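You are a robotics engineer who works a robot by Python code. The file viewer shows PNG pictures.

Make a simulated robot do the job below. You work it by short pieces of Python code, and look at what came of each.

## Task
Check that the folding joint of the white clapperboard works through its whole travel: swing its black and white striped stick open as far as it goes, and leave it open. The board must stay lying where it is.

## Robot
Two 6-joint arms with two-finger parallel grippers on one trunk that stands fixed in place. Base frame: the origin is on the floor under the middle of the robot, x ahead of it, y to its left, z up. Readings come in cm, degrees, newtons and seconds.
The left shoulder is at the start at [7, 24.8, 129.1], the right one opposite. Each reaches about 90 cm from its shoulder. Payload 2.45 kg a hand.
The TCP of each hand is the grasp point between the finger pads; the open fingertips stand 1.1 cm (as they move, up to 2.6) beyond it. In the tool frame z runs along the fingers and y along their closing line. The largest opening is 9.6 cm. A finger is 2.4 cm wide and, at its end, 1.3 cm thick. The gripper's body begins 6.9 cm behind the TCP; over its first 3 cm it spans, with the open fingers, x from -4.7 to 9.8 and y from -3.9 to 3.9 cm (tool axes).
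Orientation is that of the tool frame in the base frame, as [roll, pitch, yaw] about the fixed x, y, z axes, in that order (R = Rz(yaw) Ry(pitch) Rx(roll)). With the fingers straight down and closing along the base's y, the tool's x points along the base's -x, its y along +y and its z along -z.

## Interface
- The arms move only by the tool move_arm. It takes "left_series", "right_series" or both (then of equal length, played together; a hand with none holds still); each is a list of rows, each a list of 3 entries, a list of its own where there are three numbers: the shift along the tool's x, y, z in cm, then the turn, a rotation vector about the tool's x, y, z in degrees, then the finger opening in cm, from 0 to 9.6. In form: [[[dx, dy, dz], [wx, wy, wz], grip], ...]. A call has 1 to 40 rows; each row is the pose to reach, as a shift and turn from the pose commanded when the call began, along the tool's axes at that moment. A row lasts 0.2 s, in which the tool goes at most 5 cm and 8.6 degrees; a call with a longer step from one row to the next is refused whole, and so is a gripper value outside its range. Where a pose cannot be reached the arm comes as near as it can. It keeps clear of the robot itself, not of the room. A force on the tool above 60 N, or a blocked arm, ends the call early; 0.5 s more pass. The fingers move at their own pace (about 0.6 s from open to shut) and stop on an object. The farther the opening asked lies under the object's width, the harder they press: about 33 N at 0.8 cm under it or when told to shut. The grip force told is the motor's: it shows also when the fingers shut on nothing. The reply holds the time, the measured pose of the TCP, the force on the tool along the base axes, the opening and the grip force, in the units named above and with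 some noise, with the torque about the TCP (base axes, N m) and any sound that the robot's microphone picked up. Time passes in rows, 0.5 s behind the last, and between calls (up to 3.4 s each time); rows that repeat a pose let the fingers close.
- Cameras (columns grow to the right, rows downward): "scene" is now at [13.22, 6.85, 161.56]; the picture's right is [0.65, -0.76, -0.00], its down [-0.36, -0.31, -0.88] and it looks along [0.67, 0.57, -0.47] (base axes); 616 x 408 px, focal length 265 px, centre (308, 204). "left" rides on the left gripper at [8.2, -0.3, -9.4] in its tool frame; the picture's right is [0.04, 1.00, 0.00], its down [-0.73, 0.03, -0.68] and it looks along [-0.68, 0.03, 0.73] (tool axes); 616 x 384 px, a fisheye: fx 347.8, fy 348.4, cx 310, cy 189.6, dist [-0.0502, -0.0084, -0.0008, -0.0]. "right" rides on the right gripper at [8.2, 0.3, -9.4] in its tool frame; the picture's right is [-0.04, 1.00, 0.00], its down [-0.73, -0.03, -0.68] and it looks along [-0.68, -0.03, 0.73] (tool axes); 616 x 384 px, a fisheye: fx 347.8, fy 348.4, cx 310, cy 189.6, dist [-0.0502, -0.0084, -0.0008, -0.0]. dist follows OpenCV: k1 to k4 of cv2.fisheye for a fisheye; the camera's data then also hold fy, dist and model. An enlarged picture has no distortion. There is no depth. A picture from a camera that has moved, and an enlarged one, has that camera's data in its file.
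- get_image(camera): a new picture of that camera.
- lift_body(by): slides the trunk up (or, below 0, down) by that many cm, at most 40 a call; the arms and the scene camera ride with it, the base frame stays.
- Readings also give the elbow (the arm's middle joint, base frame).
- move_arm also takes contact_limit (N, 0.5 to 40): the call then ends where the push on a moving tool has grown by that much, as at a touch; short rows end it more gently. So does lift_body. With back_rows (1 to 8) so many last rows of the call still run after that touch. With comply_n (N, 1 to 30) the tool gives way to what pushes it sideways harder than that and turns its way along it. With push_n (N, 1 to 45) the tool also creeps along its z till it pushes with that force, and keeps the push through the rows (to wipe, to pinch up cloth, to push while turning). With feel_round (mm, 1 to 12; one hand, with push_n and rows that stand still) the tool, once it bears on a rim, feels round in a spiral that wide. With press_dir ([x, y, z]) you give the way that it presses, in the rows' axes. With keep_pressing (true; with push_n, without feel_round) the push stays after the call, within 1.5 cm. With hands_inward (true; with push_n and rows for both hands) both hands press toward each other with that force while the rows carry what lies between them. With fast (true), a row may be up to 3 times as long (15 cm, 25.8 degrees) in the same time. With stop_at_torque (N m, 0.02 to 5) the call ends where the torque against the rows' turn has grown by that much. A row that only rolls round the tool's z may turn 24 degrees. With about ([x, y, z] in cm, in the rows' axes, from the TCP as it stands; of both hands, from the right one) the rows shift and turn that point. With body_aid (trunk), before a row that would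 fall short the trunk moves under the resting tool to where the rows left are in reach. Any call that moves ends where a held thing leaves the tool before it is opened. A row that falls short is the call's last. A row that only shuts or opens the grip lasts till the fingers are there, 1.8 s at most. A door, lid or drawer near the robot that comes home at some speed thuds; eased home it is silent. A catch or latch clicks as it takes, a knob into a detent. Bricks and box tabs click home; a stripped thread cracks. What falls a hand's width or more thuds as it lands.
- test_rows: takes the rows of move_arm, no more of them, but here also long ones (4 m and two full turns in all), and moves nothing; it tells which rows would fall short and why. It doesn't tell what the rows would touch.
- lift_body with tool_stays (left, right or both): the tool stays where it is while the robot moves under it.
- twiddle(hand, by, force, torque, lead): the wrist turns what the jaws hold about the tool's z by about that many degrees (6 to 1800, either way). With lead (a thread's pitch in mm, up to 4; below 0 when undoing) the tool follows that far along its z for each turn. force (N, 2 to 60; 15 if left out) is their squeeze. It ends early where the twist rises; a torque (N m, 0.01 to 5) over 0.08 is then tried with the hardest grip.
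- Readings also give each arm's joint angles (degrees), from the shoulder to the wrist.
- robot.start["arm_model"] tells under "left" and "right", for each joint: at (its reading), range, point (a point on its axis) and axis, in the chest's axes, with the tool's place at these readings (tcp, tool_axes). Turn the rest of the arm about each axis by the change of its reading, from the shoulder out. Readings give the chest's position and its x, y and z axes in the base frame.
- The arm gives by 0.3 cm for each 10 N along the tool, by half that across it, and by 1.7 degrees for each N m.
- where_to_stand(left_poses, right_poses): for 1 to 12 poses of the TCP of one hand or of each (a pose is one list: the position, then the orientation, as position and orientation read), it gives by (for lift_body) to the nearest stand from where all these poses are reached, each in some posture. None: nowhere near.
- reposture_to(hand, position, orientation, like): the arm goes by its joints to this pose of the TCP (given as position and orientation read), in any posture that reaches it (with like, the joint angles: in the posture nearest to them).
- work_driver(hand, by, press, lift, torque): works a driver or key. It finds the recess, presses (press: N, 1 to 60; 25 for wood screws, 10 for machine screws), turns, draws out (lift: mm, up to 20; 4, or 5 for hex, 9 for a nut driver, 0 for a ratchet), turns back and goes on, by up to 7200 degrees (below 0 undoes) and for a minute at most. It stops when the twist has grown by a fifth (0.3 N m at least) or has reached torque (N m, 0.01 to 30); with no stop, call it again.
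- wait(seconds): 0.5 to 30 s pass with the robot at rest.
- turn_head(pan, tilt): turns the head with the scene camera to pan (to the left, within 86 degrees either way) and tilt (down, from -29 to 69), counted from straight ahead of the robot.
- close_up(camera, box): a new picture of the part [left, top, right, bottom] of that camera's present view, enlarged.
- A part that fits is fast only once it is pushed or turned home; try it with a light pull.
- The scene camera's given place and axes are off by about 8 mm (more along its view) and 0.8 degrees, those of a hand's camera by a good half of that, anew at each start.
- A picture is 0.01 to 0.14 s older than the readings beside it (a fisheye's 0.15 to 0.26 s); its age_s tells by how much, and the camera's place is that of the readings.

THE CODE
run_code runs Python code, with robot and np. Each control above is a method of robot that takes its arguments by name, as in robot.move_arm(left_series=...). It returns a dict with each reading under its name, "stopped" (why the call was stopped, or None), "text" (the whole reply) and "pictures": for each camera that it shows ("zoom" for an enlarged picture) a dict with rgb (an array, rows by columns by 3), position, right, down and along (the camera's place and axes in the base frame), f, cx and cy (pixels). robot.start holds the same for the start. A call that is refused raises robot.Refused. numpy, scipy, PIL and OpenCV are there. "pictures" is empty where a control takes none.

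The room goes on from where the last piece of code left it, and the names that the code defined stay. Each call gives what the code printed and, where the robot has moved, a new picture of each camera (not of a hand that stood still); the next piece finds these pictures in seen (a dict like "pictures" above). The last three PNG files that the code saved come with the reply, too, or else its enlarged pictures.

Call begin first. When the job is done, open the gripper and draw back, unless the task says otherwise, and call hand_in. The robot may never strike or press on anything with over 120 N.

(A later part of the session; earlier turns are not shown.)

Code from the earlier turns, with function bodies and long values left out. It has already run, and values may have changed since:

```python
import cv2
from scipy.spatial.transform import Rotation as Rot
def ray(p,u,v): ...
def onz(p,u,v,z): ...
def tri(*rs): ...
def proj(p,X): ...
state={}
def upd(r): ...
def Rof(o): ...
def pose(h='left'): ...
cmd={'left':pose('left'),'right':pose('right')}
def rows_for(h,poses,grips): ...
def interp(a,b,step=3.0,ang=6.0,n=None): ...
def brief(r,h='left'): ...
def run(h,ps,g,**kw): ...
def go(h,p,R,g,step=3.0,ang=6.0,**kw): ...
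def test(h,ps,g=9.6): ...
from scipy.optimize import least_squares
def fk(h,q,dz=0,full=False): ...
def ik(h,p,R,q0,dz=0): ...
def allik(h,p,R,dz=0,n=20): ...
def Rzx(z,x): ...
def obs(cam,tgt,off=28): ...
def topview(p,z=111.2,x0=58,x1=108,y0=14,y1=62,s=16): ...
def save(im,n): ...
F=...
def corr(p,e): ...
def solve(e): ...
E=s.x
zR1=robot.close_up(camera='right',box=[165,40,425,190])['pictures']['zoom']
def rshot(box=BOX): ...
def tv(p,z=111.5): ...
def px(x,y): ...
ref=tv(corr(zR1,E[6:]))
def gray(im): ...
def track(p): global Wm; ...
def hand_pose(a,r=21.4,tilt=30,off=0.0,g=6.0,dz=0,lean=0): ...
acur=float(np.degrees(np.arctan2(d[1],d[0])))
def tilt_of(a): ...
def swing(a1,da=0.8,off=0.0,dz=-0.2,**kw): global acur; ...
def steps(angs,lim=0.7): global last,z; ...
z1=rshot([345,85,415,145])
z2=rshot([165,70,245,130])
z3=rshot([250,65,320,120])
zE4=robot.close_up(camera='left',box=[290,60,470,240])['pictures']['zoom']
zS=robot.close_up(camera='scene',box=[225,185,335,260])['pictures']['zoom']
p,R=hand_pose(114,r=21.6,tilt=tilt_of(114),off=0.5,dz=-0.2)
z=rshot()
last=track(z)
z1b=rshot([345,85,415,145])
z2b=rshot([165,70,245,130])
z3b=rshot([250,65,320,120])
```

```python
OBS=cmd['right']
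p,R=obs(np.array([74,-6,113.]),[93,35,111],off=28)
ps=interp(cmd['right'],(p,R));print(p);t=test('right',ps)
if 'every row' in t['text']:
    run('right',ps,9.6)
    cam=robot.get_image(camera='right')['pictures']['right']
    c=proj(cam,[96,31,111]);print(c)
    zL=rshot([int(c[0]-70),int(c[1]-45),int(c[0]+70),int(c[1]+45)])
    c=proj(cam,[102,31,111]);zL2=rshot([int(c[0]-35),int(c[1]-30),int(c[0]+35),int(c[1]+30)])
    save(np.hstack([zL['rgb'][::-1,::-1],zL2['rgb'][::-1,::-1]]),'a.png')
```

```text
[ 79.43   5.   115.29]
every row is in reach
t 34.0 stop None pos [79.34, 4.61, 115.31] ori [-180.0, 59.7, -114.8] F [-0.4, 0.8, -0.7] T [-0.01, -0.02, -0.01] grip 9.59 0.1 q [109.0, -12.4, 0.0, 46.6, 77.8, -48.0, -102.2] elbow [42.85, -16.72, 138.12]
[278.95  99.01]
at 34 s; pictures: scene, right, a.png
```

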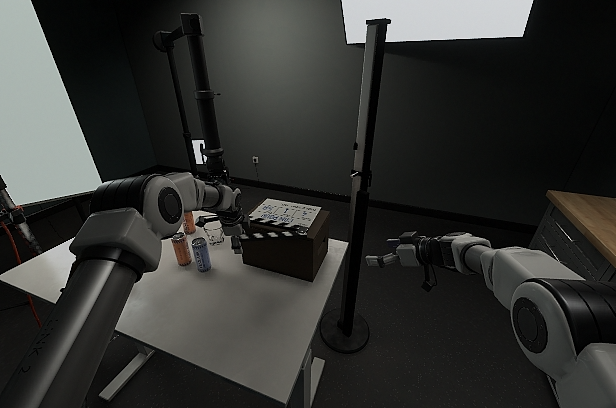

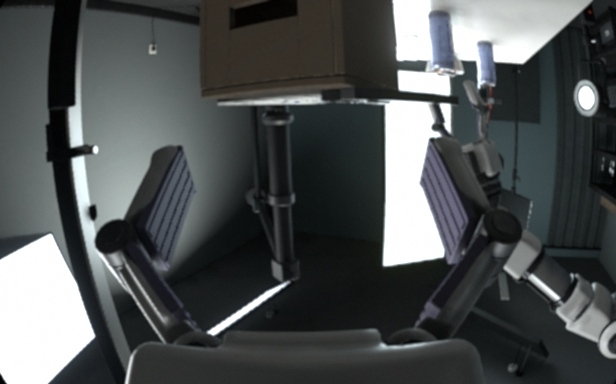

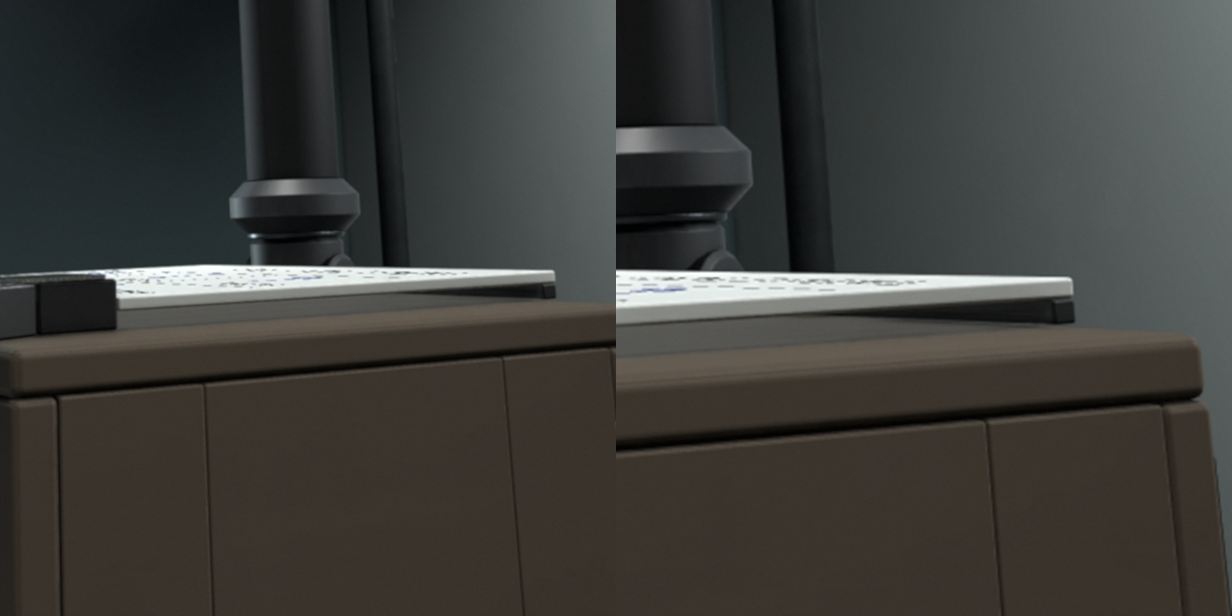

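```python
p,R=cmd['left']
go('left',p-6*R.apply([0,0,1]),R,6.0,step=1.2)
piv0=np.array([86.2,30.4,111.05])
pivn=piv0+[1.09,0.26,0]
def pinch_pose(a,pv,r=20.5,yo=-30,side=-1.07):
    u=np.array([np.cos(np.radians(a)),np.sin(np.radians(a)),0]);n=np.array([u[1],-u[0],0])
    y=np.radians(a-90+yo)
    return pv+r*u+side*n,Rzx([np.cos(y),np.sin(y),0],[-np.sin(y),np.cos(y),0])
for yo in [-20,-35,-50]:
    p,R=pinch_pose(114,pivn,yo=yo);sol=allik('left',p,R)
    for q in sol:
        print('yo',yo,q)
        for a in [130,150,170,190,210]:
            pp_,RR_=pinch_pose(a,piv0,yo=yo);q,e=ik('left',pp_,RR_,q);print('     ',a,q,round(e,2))
zE5=robot.close_up(camera='left',box=[150,20,470,340])['pictures']['zoom']
```

```text
t 35.5 stop None pos [73.04, 48.09, 116.54] ori [157.5, -0.1, 114.1] F [-0.7, -0.7, 0.3] T [0.0, -0.05, 0.01] grip 6.02 0.1 q [127.4, 21.4, 0.0, 63.5, -22.6, -40.7, -71.3] elbow [36.85, 38.43, 147.77]
yo -20 [107.81  28.35   0.    76.18 -26.79  59.84 -84.74]
      130 [112.83  21.28   0.    95.65   0.26  74.35 -98.09] 0.0
      150 [113.01   2.9    0.   101.67  37.79  81.75 -97.71] 0.0
      170 [ 111.16  -14.11    0.     91.71   75.52   80.03 -106.75] 0.0
      190 [ 102.87  -21.05    0.     64.83  101.2    92.74 -127.26] 0.0
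      210 [  82.19  -21.31    0.     15.39  100.19  115.   -153.84] 3.22
yo -20 [107.83  28.34   0.    76.2  153.22 -59.84  95.25]
      130 [114.04  29.27   0.    95.81 164.   -72.56  83.18] 4.66
      150 [117.26  33.44   0.   111.33 164.   -86.88  75.94] 14.77
      170 [ 118.32   36.2     0.    122.84  164.   -100.08   69.74] 25.6
      190 [ 118.57   37.49    0.    129.46  164.   -109.87   64.36] 37.19
      210 [ 119.06   37.15    0.    130.19  164.   -115.     58.06] 49.18
yo -35 [105.2   32.63   0.    67.66 -50.89  59.96 -69.25]
      130 [113.56  29.43   0.    94.03 -23.33  70.32 -93.86] 0.0
      150 [114.29  11.51   0.   106.91  14.5   84.52 -96.21] 0.0
      170 [113.5  -10.92   0.   102.62  55.96  80.52 -96.11] 0.0
      190 [ 108.94  -22.92    0.     81.39   90.32   82.07 -115.85] 0.0
      210 [  87.48  -23.      0.     28.95   98.85  106.03 -147.24] 0.28
yo -35 [105.22  32.63   0.    67.7  129.13 -59.96 110.73]
      130 [113.58  29.41   0.    94.05 156.69 -70.32  86.14] 0.0
      150 [116.39  29.19   0.   109.17 164.   -83.82  79.04] 8.28
      170 [117.15  30.87   0.   119.62 164.   -95.57  74.39] 19.38
      190 [ 117.06   31.37    0.    125.46  164.   -104.06   70.63] 31.16
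      210 [ 116.72   30.72    0.    126.32  164.   -109.33   66.39] 43.29
yo -50 [ 98.58  34.23   0.    51.91 -70.64  66.08 -50.27]
      130 [112.92  35.45   0.    87.77 -46.97  66.03 -84.02] 0.0
      150 [115.37  21.67   0.   107.94  -9.71  82.8  -97.93] 0.0
      170 [114.49  -4.11   0.   110.32  33.84  85.69 -90.79] 0.0
      190 [ 112.77  -22.72    0.     94.62   73.9    76.86 -103.13] 0.0
      210 [  97.21  -23.      0.     52.69   94.45   91.64 -133.91] 2.92
yo -50 [ 98.61  34.23   0.    51.98 109.37 -66.08 129.69]
      130 [112.94  35.45   0.    87.81 133.05 -66.03  95.97] 0.0
      150 [115.78  25.27   0.   107.78 164.   -81.77  81.37] 1.73
      170 [116.43  26.1    0.   117.11 164.   -91.95  77.97] 13.04
      190 [116.19  25.91   0.   121.88 164.   -98.92  75.57] 24.98
      210 [ 115.76   24.95    0.    121.69  164.   -101.83   73.53] 37.17
at 35 s; pictures: scene, left, 076_zoom.png
```

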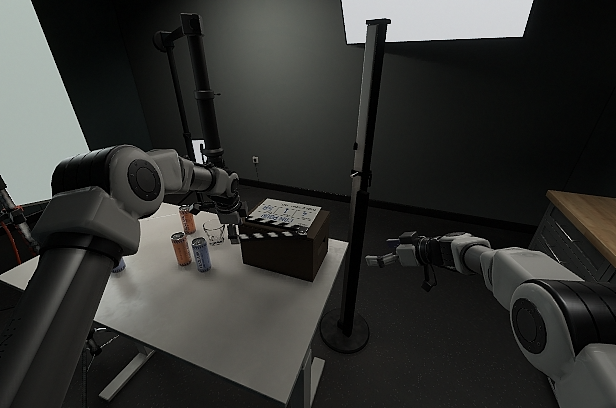

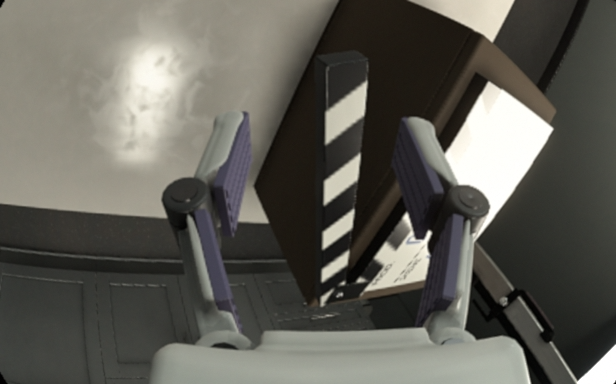

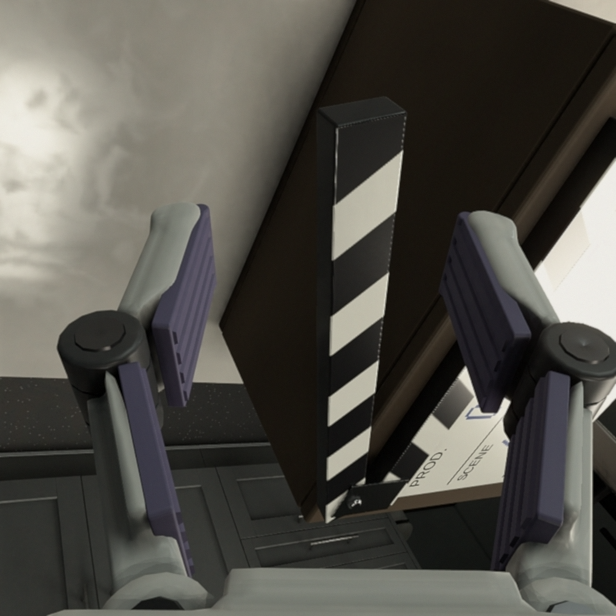

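```python
cE5=corr(zE5,E[:6])
ti=onz(cE5,406,114,111.72);to=onz(cE5,337,126,111.72);he=onz(cE5,326,520,111.72);print('tip in/out, heel out',ti,to,he,np.degrees(np.arctan2(*(ti-pivn)[1::-1])),np.degrees(np.arctan2(*(to-he)[1::-1])))
YO=-40
pg,Rg=pinch_pose(114,pivn,yo=YO)
pw=pg-8*Rg.apply([0,0,1])+[0,0,8]
q1,e=ik('left',pw,Rg,[107,33,0,75,-55,60,-68]);print(pw,Rg.as_euler('xyz',degrees=True),q1,e)
q0=np.array(state['left_joint angles'])
for s in np.linspace(0,1,9):
    P,R=fk('left',q0+(q1-q0)*s);print(P,P+R.apply([0,0,2.5]),P+R.apply([9.8,0,-9.4]))
```

```text
tip in/out, heel out [ 76.42  51.95 111.72] [ 74.43  51.   111.72] [ 84.89  30.28 111.72] 117.04575707207034 116.7709306504446
[ 70.28  51.16 119.05] [90.  0. 74.] [126.56  48.22   0.    85.5  -70.85  53.59 -73.27] 2.1127379752109542e-13
[ 72.57  47.8  117.25] [ 73.45  48.2  114.95] [ 65.25  55.23 125.95]
[ 73.85  50.91 116.51] [ 75.06  51.4  114.38] [ 65.74  58.2  124.6 ]
[ 74.83  53.21 116.09] [ 76.35  53.71 114.17] [ 66.14  60.64 123.41]
[ 75.46  54.64 115.95] [ 77.27  55.09 114.28] [ 66.42  62.49 122.35]
[ 75.66  55.23 116.06] [ 77.71  55.54 114.68] [ 66.52  63.73 121.41]
[ 75.33  55.02 116.42] [ 77.58  55.14 115.35] [ 66.39  64.36 120.6 ]
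[ 74.37  54.15 117.04] [ 76.75  54.02 116.3 ] [ 65.96  64.42 119.92]
[ 72.71  52.79 117.91] [ 75.15  52.38 117.53] [ 65.17  63.99 119.4 ]
[ 70.28  51.16 119.05] [ 72.69  50.47 119.05] [ 63.95  63.17 119.05]
at 35 s; pictures: none, as the robot has not moved
```

```python
p,R=cmd['left']
go('left',[66,46,124],R,6.0)
pg,Rg=pinch_pose(117,pivn,yo=YO)
pw=np.array([67,50,123.])
q1,e=ik('left',pw,Rg,q1);print(q1,e)
q0=np.array(state['left_joint angles'])
print([fk('left',q0+(q1-q0)*s)[0] for s in np.linspace(0,1,5)])
r=upd(robot.reposture_to(hand='left',position=list(map(float,pw)),orientation=list(map(float,Rg.as_euler('xyz',degrees=True))),like=list(map(float,q1))))
brief(r);cmd['left']=(pw,Rg)
```

```text
t 36.9 stop None pos [66.01, 46.07, 123.9] ori [157.5, -0.1, 114.1] F [0.3, 0.6, 1.0] T [0.04, 0.04, 0.0] grip 6.02 0.1 q [144.8, 23.3, 0.0, 82.3, -33.7, -41.2, -61.7] elbow [29.36, 39.68, 155.49]
[140.    55.21   0.    97.77 -67.03  44.37 -85.78] 3.5675707264315895e-14
[array([ 65.59,  45.77, 124.36]), array([ 68.67,  48.9 , 122.02]), array([ 70.21,  50.33, 121.  ]), array([ 69.78,  50.46, 121.38]), array([ 67.,  50., 123.])]
t 39.2 stop None pos [66.94, 49.97, 122.96] ori [90.2, 0.1, 77.2] F [0.2, 0.3, -0.6] T [0.0, -0.02, 0.0] grip 6.02 0.0 q [141.5, 55.8, 0.0, 99.2, -66.0, 43.5, -87.5] elbow [22.61, 56.04, 143.89]
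at 39 s; pictures: scene, left
```

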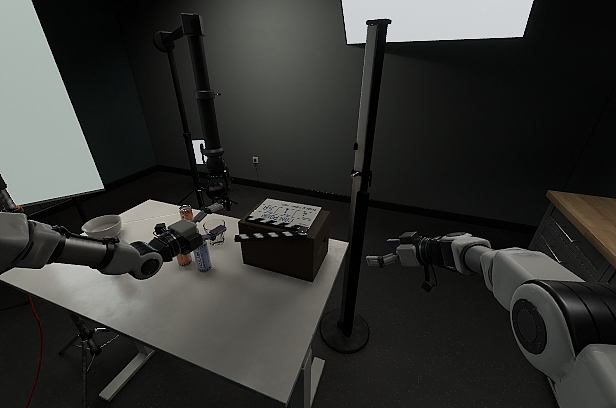

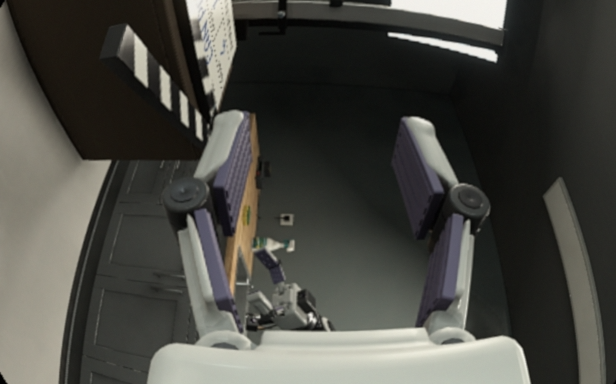

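```python
zF=corr(robot.close_up(camera='left',box=[80,0,260,180])['pictures']['zoom'],E[:6])
zS2=robot.close_up(camera='scene',box=[225,185,335,260])['pictures']['zoom']
print(pg)
go('left',pg-9*Rg.apply([0,0,1]),Rg,6.0,step=2)
zG=corr(robot.close_up(camera='left',box=[200,0,440,240])['pictures']['zoom'],E[:6])
save(zF['rgb'],'a.png');save(zG['rgb'],'b.png');save(zS2['rgb'],'c.png')
```

```text
[ 77.03  48.44 111.05]
t 41.0 stop None pos [68.24, 50.42, 111.04] ori [89.9, 0.4, 77.1] F [0.3, 0.5, -0.4] T [-0.01, -0.04, -0.01] grip 6.02 0.1 q [117.0, 46.9, 0.0, 89.2, -61.5, 63.7, -82.7] elbow [31.32, 52.05, 138.12]
at 41 s; pictures: scene, left, a.png, b.png, c.png
```

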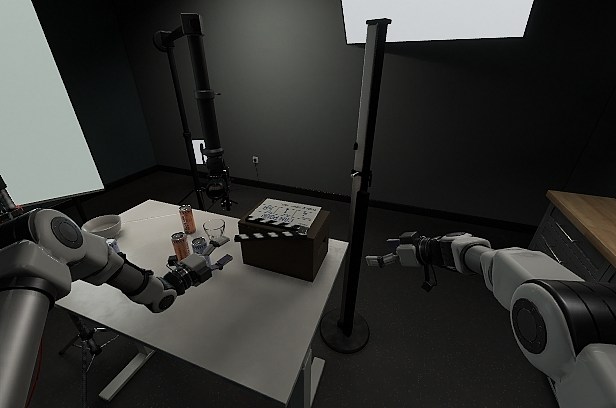

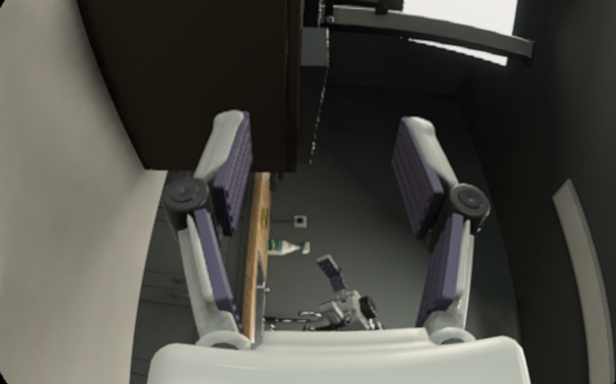

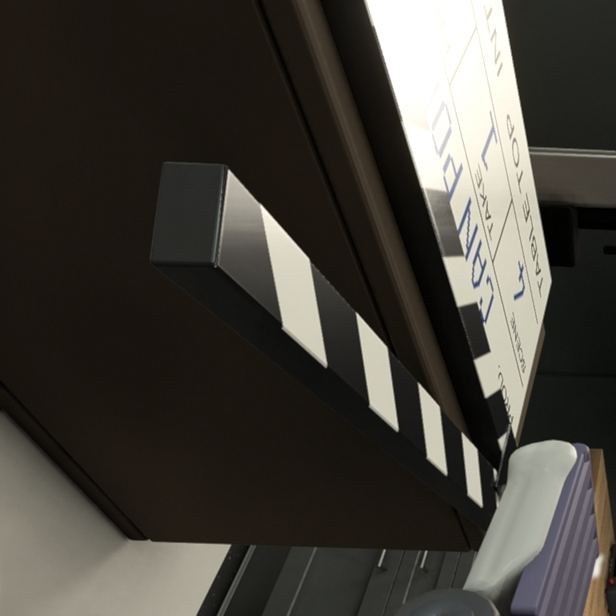

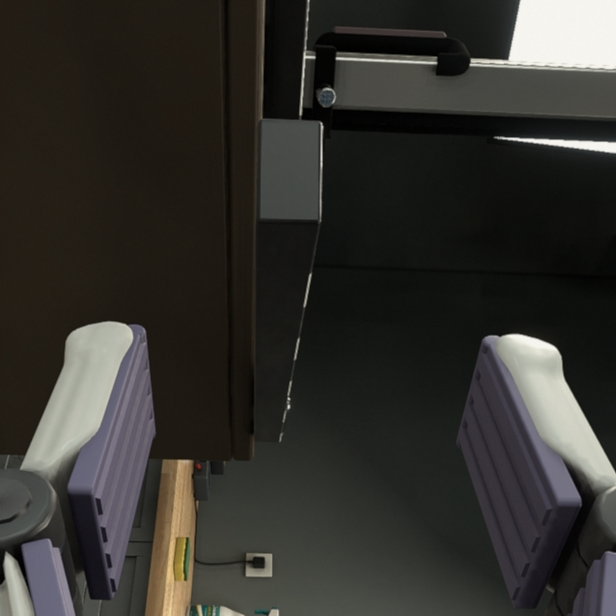

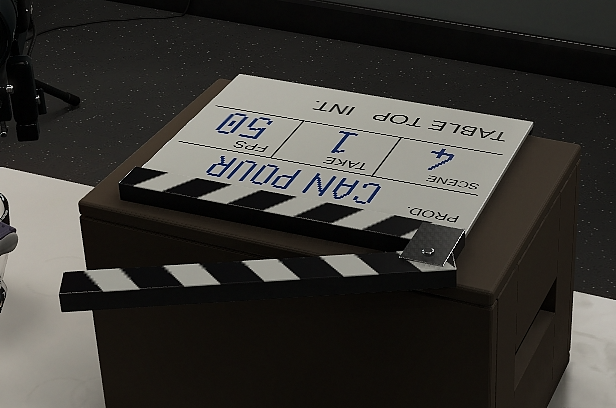

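```python
def uncorr(p,e):
    M2=np.c_[p['right'],p['down'],p['along']];M=M2@Rot.from_rotvec(np.radians(e[3:6])).as_matrix().T
    q=dict(p);q['position']=p['position']-M@e[:3];q['right'],q['down'],q['along']=M.T;return q
rF=uncorr(zF,E[:6]);rG=uncorr(zG,E[:6])
F.update({
'n tip in top':[(zE5,406,114),(rF,226,166),(rG,322,122)],
'n tip out top':[(zE5,337,126),(rF,217,265),(rG,320,221)],
'n tip in bot':[(zE5,388,96),(rF,165,163),(rG,260,120)],
'n tip out bot':[(zE5,318,108),(rF,151,263),(rG,258,220)],
'n heel out top':[(zE5,326,520),(rG,281,441)],
'n rivet':[(zE5,356,502),(rG,289,404)],
})
F['box bot R'].append((rF,148,541)); F['box bot R'].append((zE5,221,329))
pp,RR=pose('left')
def fing(e):
    cam=corr(rG,e[:6]);out=[]
    for uv,yy in [((144,329),-3.0),((156,434),-3.0),((486,339),3.0),((457,442),3.0)]:
        o,d=ray(cam,*uv);o=RR.inv().apply(o-pp);d=RR.inv().apply(d)
        out.append(o+d*(yy-o[1])/d[1])
    return np.array(out)
def cost(e):
    f=fing(e);return np.r_[solve(e)[1],(f[0]-f[2])[[2]]/.3,(f[1]-f[3])[[2]]/.3,(f[:,0]-[1.15,-1.15,1.15,-1.15])/.3]
s=least_squares(cost,E);E2=s.x;print(E2,np.sqrt(np.mean(s.fun**2)));print(fing(E2))
P4=solve(E2)[0];P5=solve(E)[0]
for k in P4: print(k,P4[k],P5[k])
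```

```text
[-0.64  0.12 -0.32 -0.47 -0.14 -0.    0.15 -0.03 -0.23 -0.52  0.3  -0.1 ] 0.8928189756452272
[[ 1.23 -3.    2.2 ]
 [-1.33 -3.    2.37]
 [ 1.69  3.    1.48]
 [-0.69  3.    1.6 ]]
pivot [ 84.87  31.28 111.96] [ 84.85  31.47 111.97]
s5 outer L [ 80.73  48.6  111.51] [ 80.76  48.75 111.57]
s4 outer L [ 81.4   43.87 111.61] [ 81.45  44.04 111.61]
s3 outer L [ 82.26  39.13 111.63] [ 82.28  39.31 111.64]
s4 inner R [ 83.13  47.79 111.67] [ 83.11  47.93 111.76]
s3 inner R [ 83.81  43.09 111.77] [ 83.84  43.25 111.78]
s5 inner R [ 82.42  52.59 111.54] [ 82.4   52.69 111.68]
tip inner top [ 82.09  53.77 111.57] [ 82.02  53.86 111.79]
tip outer top [ 79.92  53.43 111.46] [ 79.93  53.54 111.62]
tip outer bot [ 79.87  53.38 110.23] [ 79.88  53.5  110.42]
bar tip top [ 86.46  54.08 111.62] [ 86.35  54.13 111.83]
board far L [104.55  54.19 111.43] [104.57  54.23 111.56]
board far R [104.23  30.21 111.61] [104.37  30.28 111.5 ]
box bot L [86.14 57.19 89.64] [86.45 57.52 89.7 ]
box bot R [85.57 27.19 90.94] [85.27 27.8  91.63]
n tip in top [ 76.51  51.89 111.35] [ 76.55  51.88 111.65]
n tip out top [ 74.46  50.86 111.37] [ 74.54  50.88 111.65]
n tip in bot [ 76.54  51.91 110.02] [ 76.61  51.89 110.34]
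n tip out bot [ 74.41  50.87 110.04] [ 74.51  50.89 110.33]
n heel out top [ 85.18  29.62 111.38] [ 84.88  30.02 111.62]
n rivet [ 86.04  31.68 111.7 ] [ 85.72  32.04 111.95]
at 41 s; pictures: none, as the robot has not moved
```

```python
pivn=np.array([87.1,30.8,110.85])
pg,Rg=pinch_pose(116.6,pivn,yo=YO,r=20.7,side=-1.15)
print(pg)
go('left',pg-4*Rg.apply([0,0,1]),Rg,4.0,step=1.5)
go('left',pg,Rg,4.0,step=0.6,contact_limit=3)
go('left',pg,Rg,2.6)
zI=corr(robot.close_up(camera='left',box=[240,80,410,250])['pictures']['zoom'],E2[:6])
cam=robot.get_image(camera='right')['pictures']['right'];c=proj(cam,pg)
zJ=rshot([int(c[0]-35),int(c[1]-35),int(c[0]+35),int(c[1]+35)])
save(np.hstack([zI['rgb'],zJ['rgb'][::-1,::-1]]),'a.png')
```

```text
[ 76.8   48.79 110.85]
t 42.3 stop None pos [72.94, 49.66, 110.93] ori [90.1, 0.2, 76.6] F [0.3, 0.2, 0.9] T [0.0, -0.03, 0.01] grip 4.01 0.1 q [111.7, 39.7, 0.0, 79.9, -57.7, 63.5, -75.6] elbow [34.9, 48.61, 136.93]
t 44.5 stop None pos [76.75, 48.75, 110.77] ori [90.1, 0.2, 76.6] F [-0.5, 0.0, 0.1] T [-0.01, 0.03, 0.01] grip 4.01 0.0 q [107.4, 34.5, 0.0, 71.5, -54.5, 61.7, -70.2] elbow [37.55, 46.17, 135.41]
t 45.0 stop None pos [76.75, 48.71, 110.79] ori [90.1, 0.3, 76.6] F [-0.8, -0.2, -0.8] T [0.0, 0.01, 0.03] grip 2.6 0.4 q [107.4, 34.5, 0.0, 71.6, -54.5, 61.6, -70.1] elbow [37.55, 46.17, 135.41]
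at 45 s; pictures: scene, left, a.png
```

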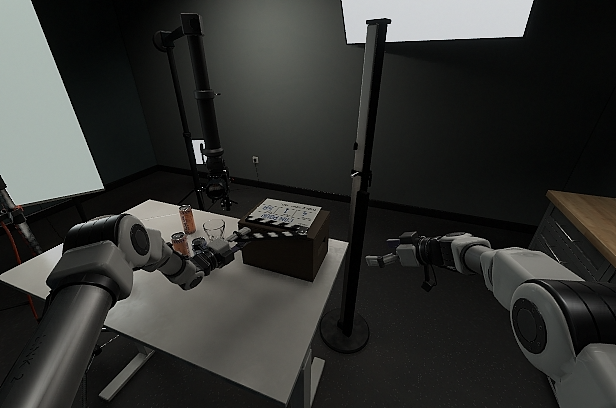

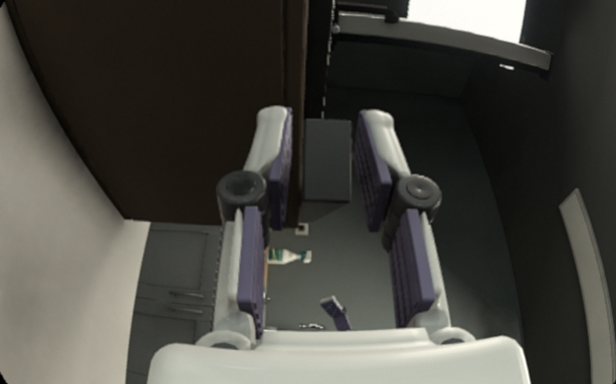

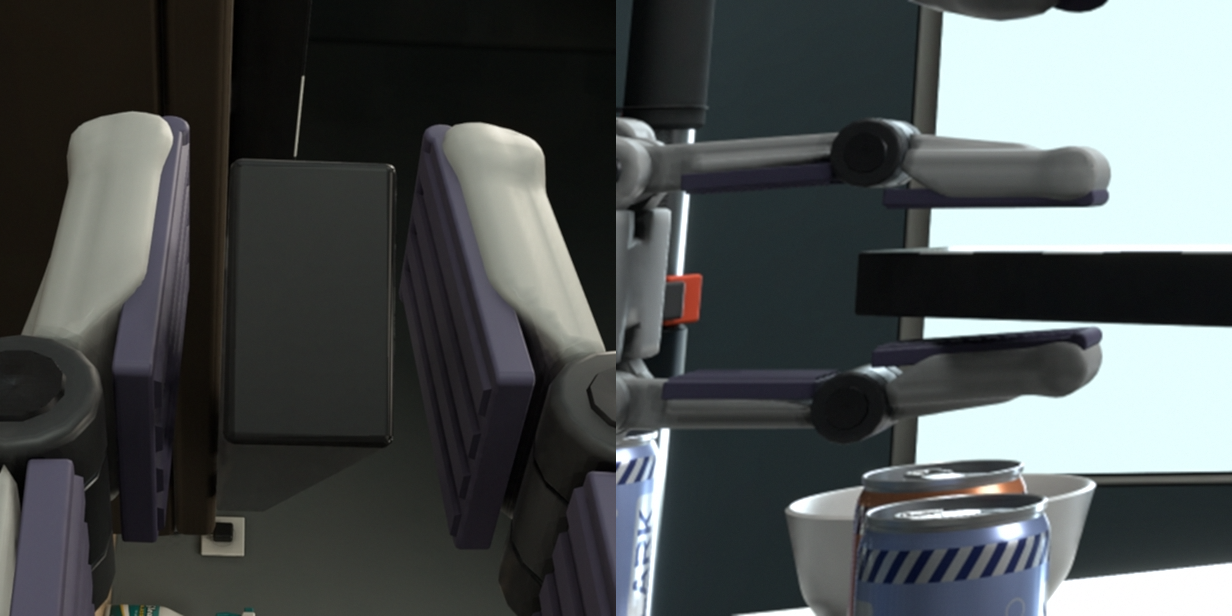

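```python
pivn[2]=110.66
pg,Rg=pinch_pose(116.6,pivn,yo=YO,r=20.7,side=-1.15)
go('left',pg,Rg,2.0)
def lowview():
    cam=robot.get_image(camera='right')['pictures']['right']
    c=proj(cam,[89,31,110.5]);a=rshot([int(c[0]-45),int(c[1]-30),int(c[0]+45),int(c[1]+30)])
    c=proj(cam,[102,31,111]);b=rshot([int(c[0]-35),int(c[1]-30),int(c[0]+35),int(c[1]+30)])
    return np.hstack([a['rgb'][::-1,::-1][180:440],b['rgb'][::-1,::-1][180:440]])
L0=lowview()
r0=upd(robot.wait(seconds=3));brief(r0)
run('left',[(pg,Rg)]*5,[1.6,1.3,1.0,0.7,0.7])
r1=upd(robot.wait(seconds=3));brief(r1)
L1=lowview()
save(np.vstack([L0,L1]),'a.png')
zI=robot.close_up(camera='left',box=[240,80,410,250])['pictures']['zoom']
cam=robot.get_image(camera='right')['pictures']['right'];c=proj(cam,pg)
zJ=rshot([int(c[0]-35),int(c[1]-35),int(c[0]+35),int(c[1]+35)])
save(np.hstack([zI['rgb'],zJ['rgb'][::-1,::-1]]),'b.png')
```

```text
t 45.9 stop None pos [76.72, 48.81, 110.59] ori [89.7, 0.1, 76.6] F [0.9, 0.6, -0.3] T [0.0, 0.0, 0.01] grip 1.98 0.0 q [106.9, 34.4, 0.0, 71.2, -54.2, 62.3, -70.3] elbow [37.75, 45.81, 135.21]
t 48.9 stop None pos [76.72, 48.81, 110.58] ori [89.8, 0.1, 76.6] F [0.0, -0.2, -0.9] T [-0.01, 0.01, -0.01] grip 1.98 0.0 q [106.9, 34.4, 0.0, 71.2, -54.2, 62.3, -70.3] elbow [37.75, 45.81, 135.21]
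t 50.7 stop None pos [76.73, 48.77, 110.6] ori [90.0, 0.0, 76.7] F [0.6, 0.2, 3.3] T [-0.01, -0.04, -0.02] grip 1.41 32.9 q [106.9, 34.3, 0.0, 71.2, -54.1, 62.0, -70.4] elbow [37.75, 45.81, 135.21]
t 53.7 stop None pos [76.74, 48.76, 110.6] ori [90.0, 0.0, 76.7] F [-0.5, 0.0, 2.4] T [-0.02, -0.04, 0.04] grip 1.41 32.7 q [106.9, 34.3, 0.0, 71.2, -54.1, 62.0, -70.4] elbow [37.75, 45.81, 135.21]
at 54 s; pictures: scene, left, a.png, b.png
```

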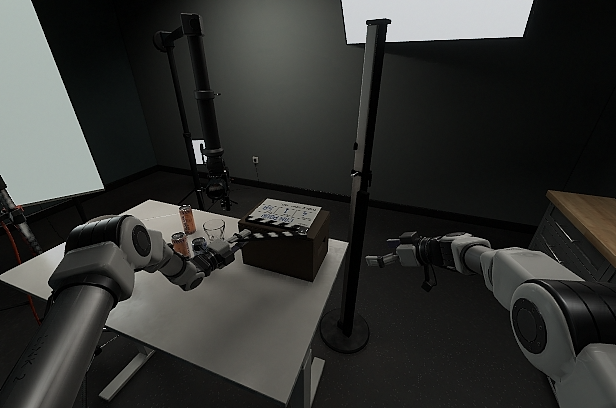

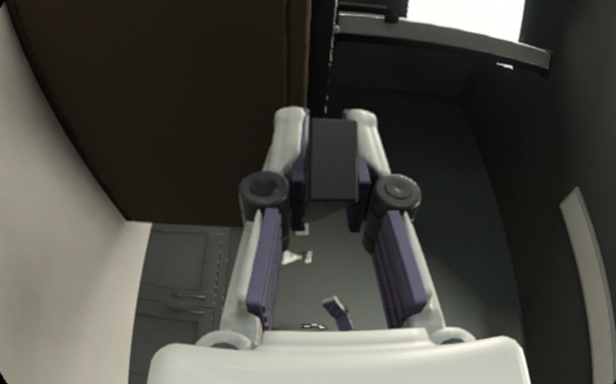

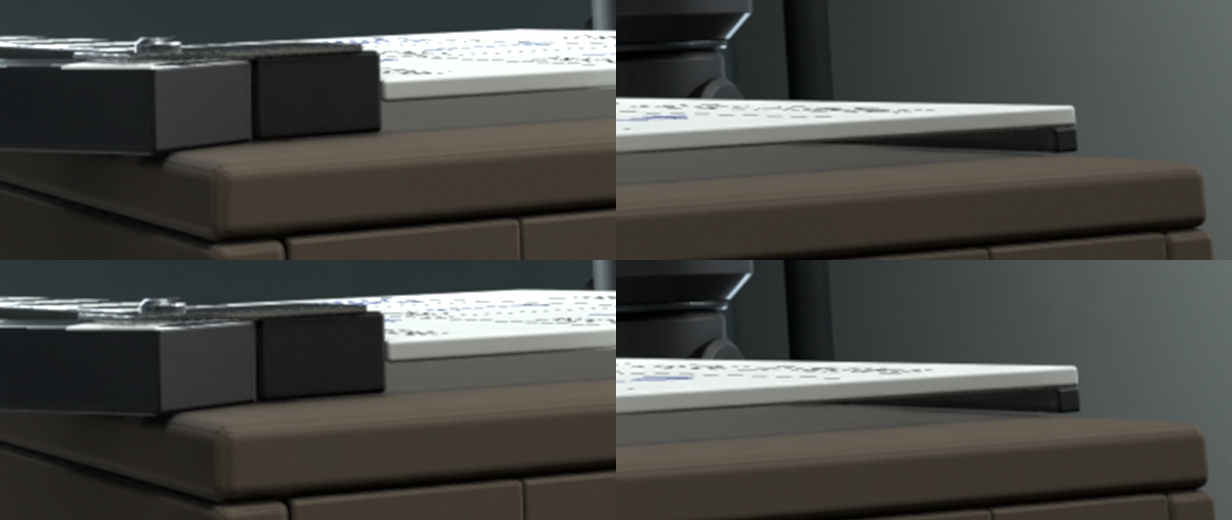

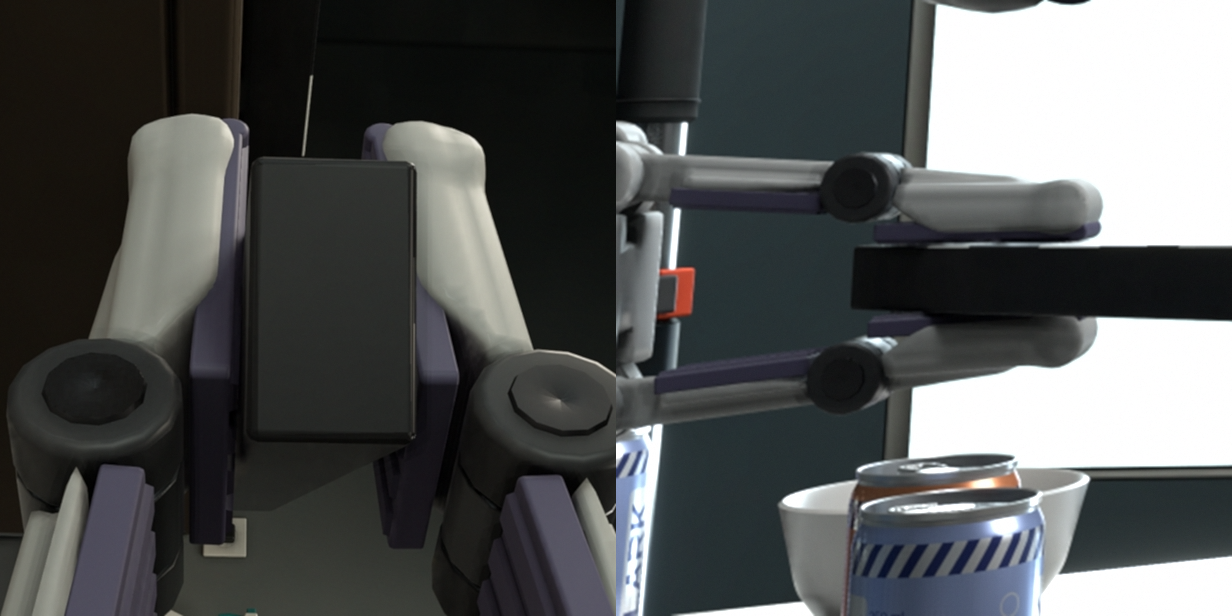

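```python
for dz in [0.1,0.2]:
    run('left',[(pg+[0,0,dz],Rg)]*8,0.7)
L2=lowview();save(np.vstack([L0,L1,L2]),'a.png')
go('right',*OBS,9.6)
z=rshot();last=track(z);save(z['rgb'][::-1,::-1],'b.png')
brief(upd(robot.wait(seconds=2)))
```

```text
t 55.3 stop None pos [76.72, 48.8, 110.63] ori [90.0, 0.0, 76.7] F [-0.1, -0.9, -0.1] T [-0.02, -0.03, -0.04] grip 1.41 32.9 q [107.1, 34.5, 0.0, 71.4, -54.4, 61.9, -70.4] elbow [37.38, 46.19, 135.43]
t 57.0 stop None pos [76.72, 48.79, 110.86] ori [90.1, 0.0, 76.7] F [0.2, 0.6, -1.6] T [0.06, 0.11, 0.0] grip 1.41 32.6 q [107.5, 34.5, 0.0, 71.7, -54.5, 61.6, -70.6] elbow [37.35, 46.13, 135.59]
t 58.5 stop None pos [73.15, 4.25, 128.93] ori [-179.7, 39.0, -108.7] F [0.2, -0.3, -0.3] T [0.02, 0.0, -0.01] grip 9.59 0.0 q [127.3, -15.8, 0.0, 47.9, 47.8, -62.2, -73.9] elbow [37.37, -14.84, 148.84]
board: turn 1.88 deg centre shift [ 0.36 -0.36] pivot shift [ 0.74 -0.64] cc 0.877
t 60.5 stop None pos [76.71, 48.8, 110.86] ori [90.2, 0.1, 76.7] F [0.4, -0.5, -1.7] T [0.01, 0.06, -0.01] grip 1.41 32.6 q [107.4, 34.4, 0.0, 71.6, -54.4, 61.7, -70.5] elbow [37.35, 46.13, 135.59]
at 61 s; pictures: scene, right, a.png, b.png
```

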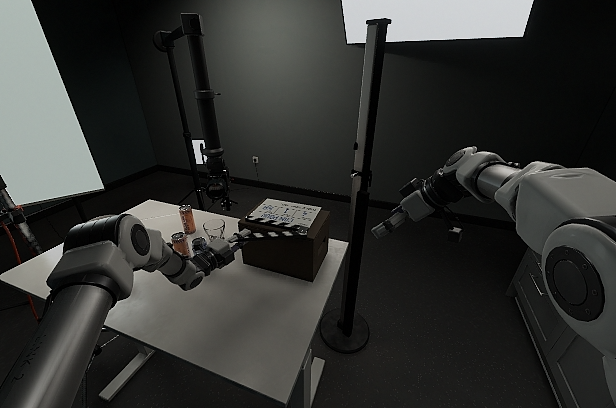

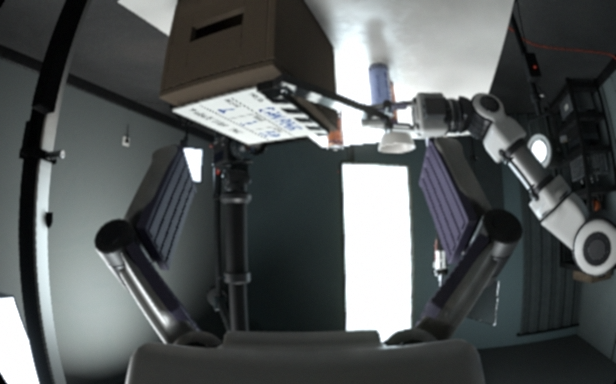

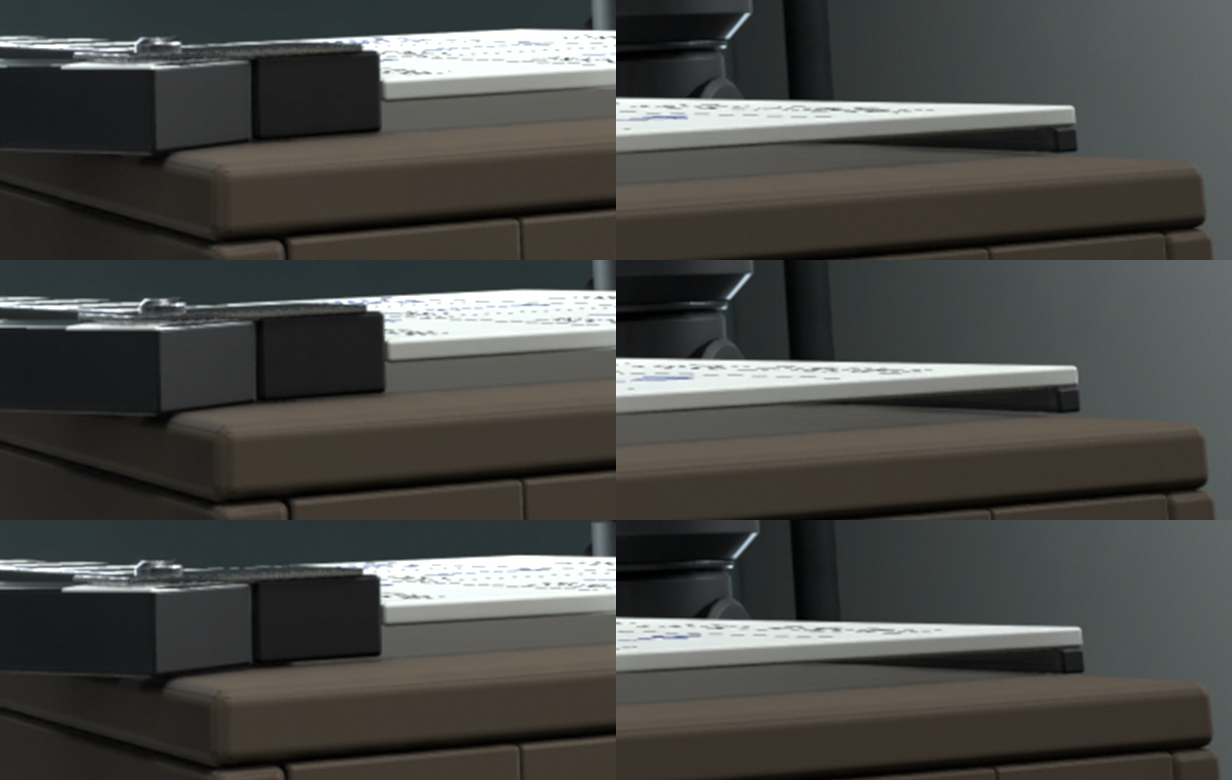

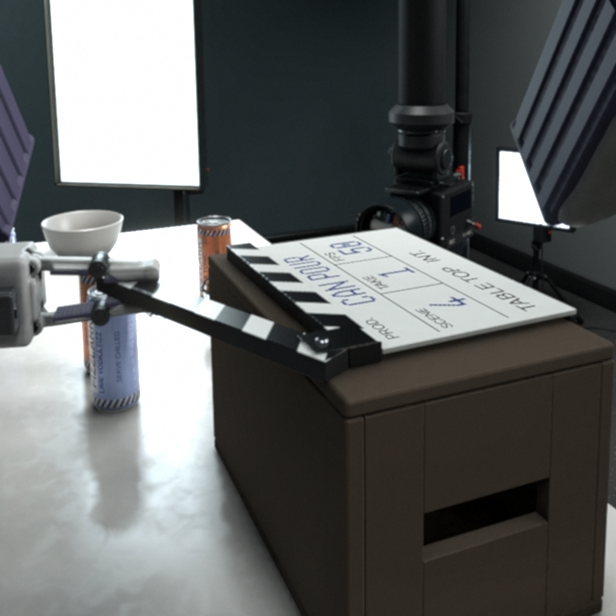

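```python
REFC=corr(zR1,E[6:])
def stab(p):
    a=gray(REFC['rgb'][::-1,::-1].copy());b=gray(p['rgb'][::-1,::-1].copy())
    u0,v0,u1,v1=335,375,612,560
    W=np.array([[1,0,u0],[0,1,v0]],'f4')
    cc,W=cv2.findTransformECC(a[v0:v1,u0:u1],b,W,cv2.MOTION_TRANSLATION,(3,200,1e-6),None,5)
    W[:,2]-=[u0,v0]
    im=cv2.warpAffine(p['rgb'][::-1,::-1].copy(),W,(616,616),flags=cv2.INTER_CUBIC|cv2.WARP_INVERSE_MAP)
    q=dict(REFC);q['rgb']=im[::-1,::-1].copy();print('  stab',W[:,2],'cc %.3f'%cc,end=' ');return q
def look():
    global z,last
    z=stab(rshot());last=track(z);return last
look();look()
save(np.hstack([ref,last[3]]),'a.png')
```

```text
stab [-0.47  0.23] cc 0.999 board: turn 1.38 deg centre shift [0.75 0.61] pivot shift [1.03 0.41] cc 0.988
  stab [-0.47  0.23] cc 0.999 board: turn 1.38 deg centre shift [0.75 0.61] pivot shift [1.03 0.41] cc 0.988
at 61 s; pictures: a.png
```

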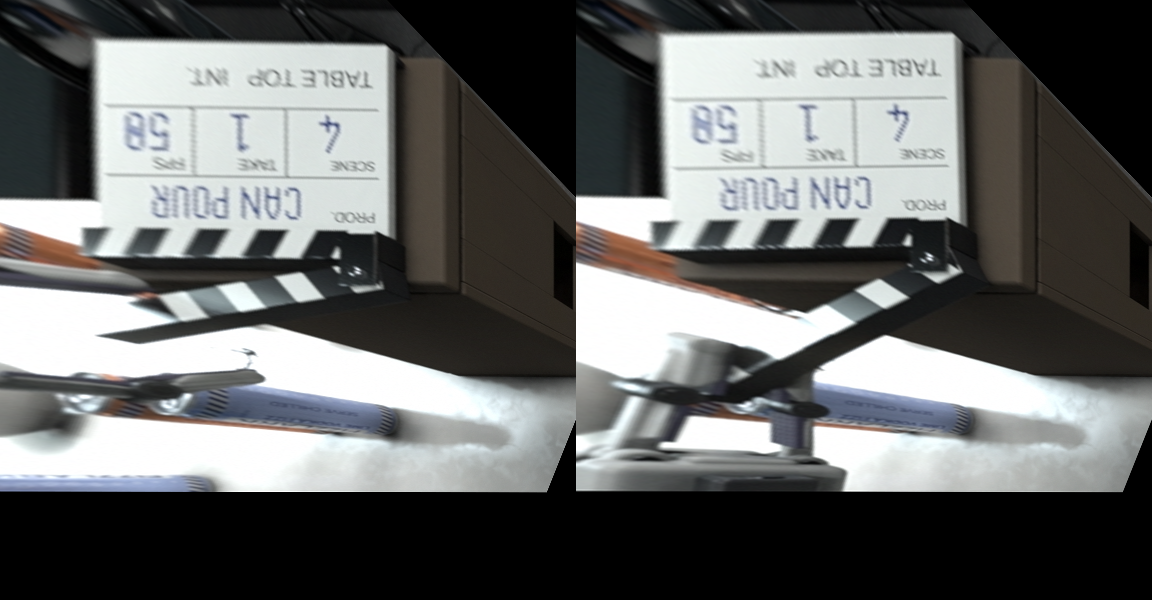

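```python
PV=pivn+[0,0,0.17];A=116.6
def mv(a1=None,pv1=None,da=0.8,dp=0.15,g=0.7,**kw):
    global PV,A
    a1=A if a1 is None else a1;pv1=PV.copy() if pv1 is None else np.array(pv1,float)
    n=int(max(1,np.ceil(abs(a1-A)/da),np.ceil(np.linalg.norm(pv1-PV)/dp)))
    ps=[pinch_pose(A+(a1-A)*i/n,PV+(pv1-PV)*i/n,yo=YO,r=20.7,side=-1.15) for i in range(1,n+1)]
    ps+=[ps[-1]]*3
    r=run('left',ps,g,**kw);A=a1;PV=pv1;return r
mv(pv1=PV+[-1.05,-0.28,0],contact_limit=8);look()
mv(120,contact_limit=8);look()
mv(124,contact_limit=8);look()
save(z['rgb'][::-1,::-1],'a.png');save(np.hstack([ref,last[3]]),'b.png')
```

```text
t 62.9 stop None pos [75.72, 48.52, 110.83] ori [90.2, 0.1, 76.8] F [0.6, 0.6, -0.4] T [0.0, 0.03, 0.06] grip 1.41 32.8 q [108.7, 35.3, 0.0, 74.7, -54.3, 62.5, -72.8] elbow [37.04, 46.35, 135.92]
  stab [-0.48  0.12] cc 0.999 board: turn 1.10 deg centre shift [0.42 0.62] pivot shift [0.64 0.45] cc 0.988
t 64.7 stop None pos [74.61, 47.83, 110.86] ori [90.1, 0.1, 80.1] F [-0.1, 0.0, 0.4] T [0.03, -0.04, 0.04] grip 1.41 33.0 q [110.8, 35.2, 0.0, 80.5, -48.9, 63.3, -78.8] elbow [37.03, 46.45, 136.86]
  stab [-0.47  0.05] cc 0.999 board: turn 0.87 deg centre shift [0.43 0.65] pivot shift [0.61 0.52] cc 0.989
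t 66.5 stop None pos [73.53, 47.08, 110.79] ori [90.1, -0.1, 84.0] F [0.1, 1.3, -0.3] T [0.05, -0.01, 0.07] grip 1.41 33.2 q [112.6, 34.7, 0.0, 86.5, -42.2, 65.1, -85.1] elbow [36.8, 46.31, 138.25]
  stab [-0.44  0.02] cc 0.999 board: turn 0.78 deg centre shift [0.4  0.65] pivot shift [0.55 0.53] cc 0.991
at 67 s; pictures: scene, left, a.png, b.png
```

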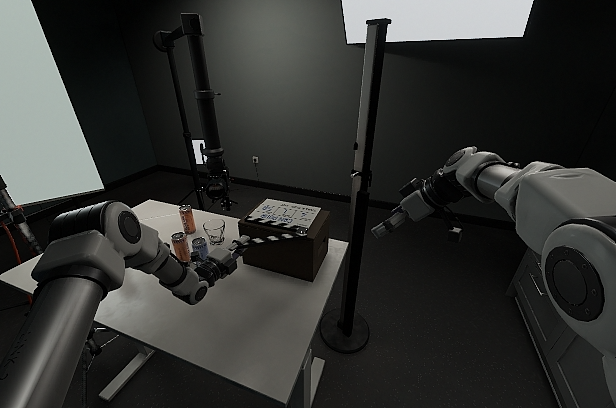

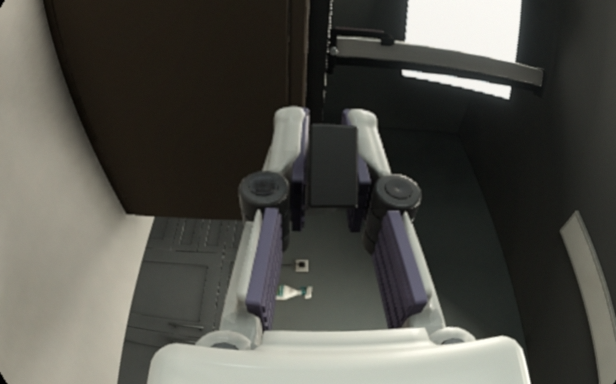

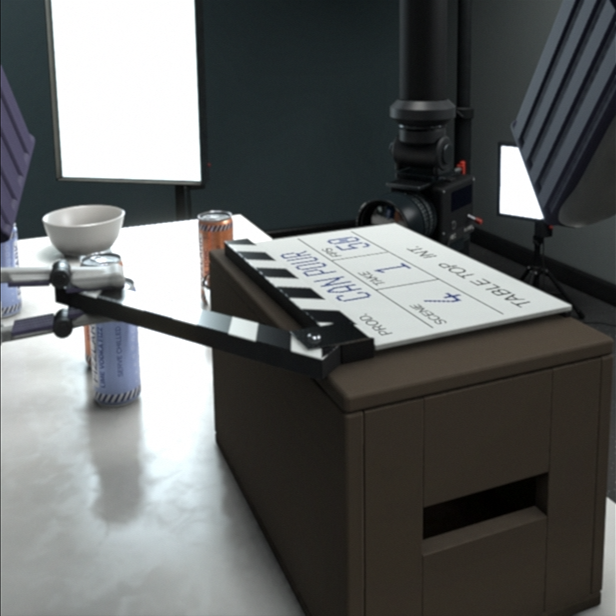

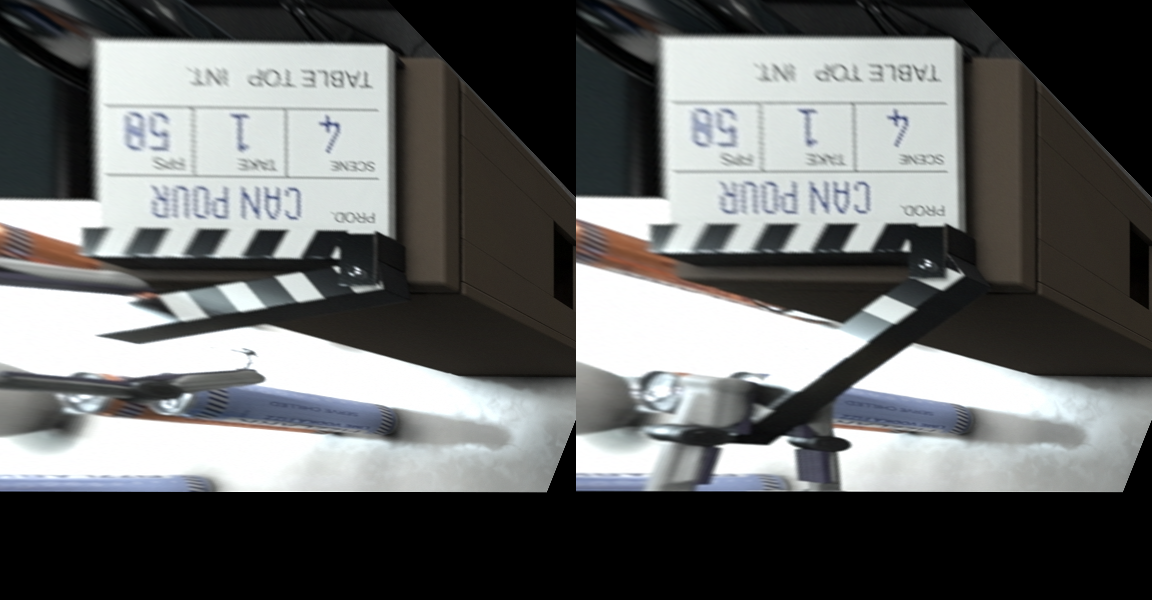

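```python
def steps2(angs,lim=0.6):
    for a in angs:
        prev=last;print('--',a)
        r=mv(a,contact_limit=6);o=look()
        if abs(o[0]-prev[0])>lim or np.linalg.norm(o[1]-prev[1])>0.3 or r['stopped']: break
    save(z['rgb'][::-1,::-1],'a.png');save(np.hstack([ref,last[3]]),'b.png')
steps2([127,130,133,136,139,142,145])
```

```text
-- 127
t 68.1 stop None pos [72.63, 46.41, 110.9] ori [90.2, -0.1, 87.0] F [0.3, -0.6, -1.3] T [0.03, 0.02, 0.02] grip 1.41 33.4 q [113.8, 33.7, 0.0, 90.6, -36.8, 66.9, -89.2] elbow [36.93, 45.76, 138.98]
  stab [-0.49  0.11] cc 0.999 board: turn 0.77 deg centre shift [0.42 0.67] pivot shift [0.58 0.55] cc 0.986
-- 130
t 69.7 stop None pos [71.79, 45.69, 110.91] ori [90.4, 0.0, 90.0] F [-0.4, 0.2, -0.3] T [0.0, 0.0, 0.1] grip 1.41 33.0 q [114.7, 32.6, 0.0, 94.5, -31.6, 69.1, -92.7] elbow [36.85, 45.14, 139.36]
  stab [-0.51 -0.05] cc 0.999 board: turn 0.65 deg centre shift [0.38 0.7 ] pivot shift [0.51 0.6 ] cc 0.983
-- 133
t 71.3 stop None pos [71.05, 44.86, 110.85] ori [90.1, 0.0, 92.8] F [0.5, -0.3, -1.0] T [0.05, 0.01, 0.04] grip 1.41 32.2 q [115.1, 31.0, 0.0, 97.7, -26.5, 72.0, -95.2] elbow [37.43, 44.18, 139.73]
  stab [-0.25  0.07] cc 0.999 board: turn 0.59 deg centre shift [0.36 0.7 ] pivot shift [0.48 0.61] cc 0.988
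-- 136
t 72.9 stop None pos [70.47, 44.12, 110.81] ori [90.3, 0.1, 95.8] F [-0.2, 0.2, -0.6] T [0.01, -0.01, 0.03] grip 1.41 32.7 q [115.5, 29.1, 0.0, 100.6, -21.2, 74.6, -97.0] elbow [38.1, 42.93, 140.33]
  stab [-0.33  0.27] cc 0.999 board: turn 1.70 deg centre shift [-0.06  0.62] pivot shift [0.28 0.36] cc 0.989
at 73 s; pictures: scene, left, a.png, b.png
```

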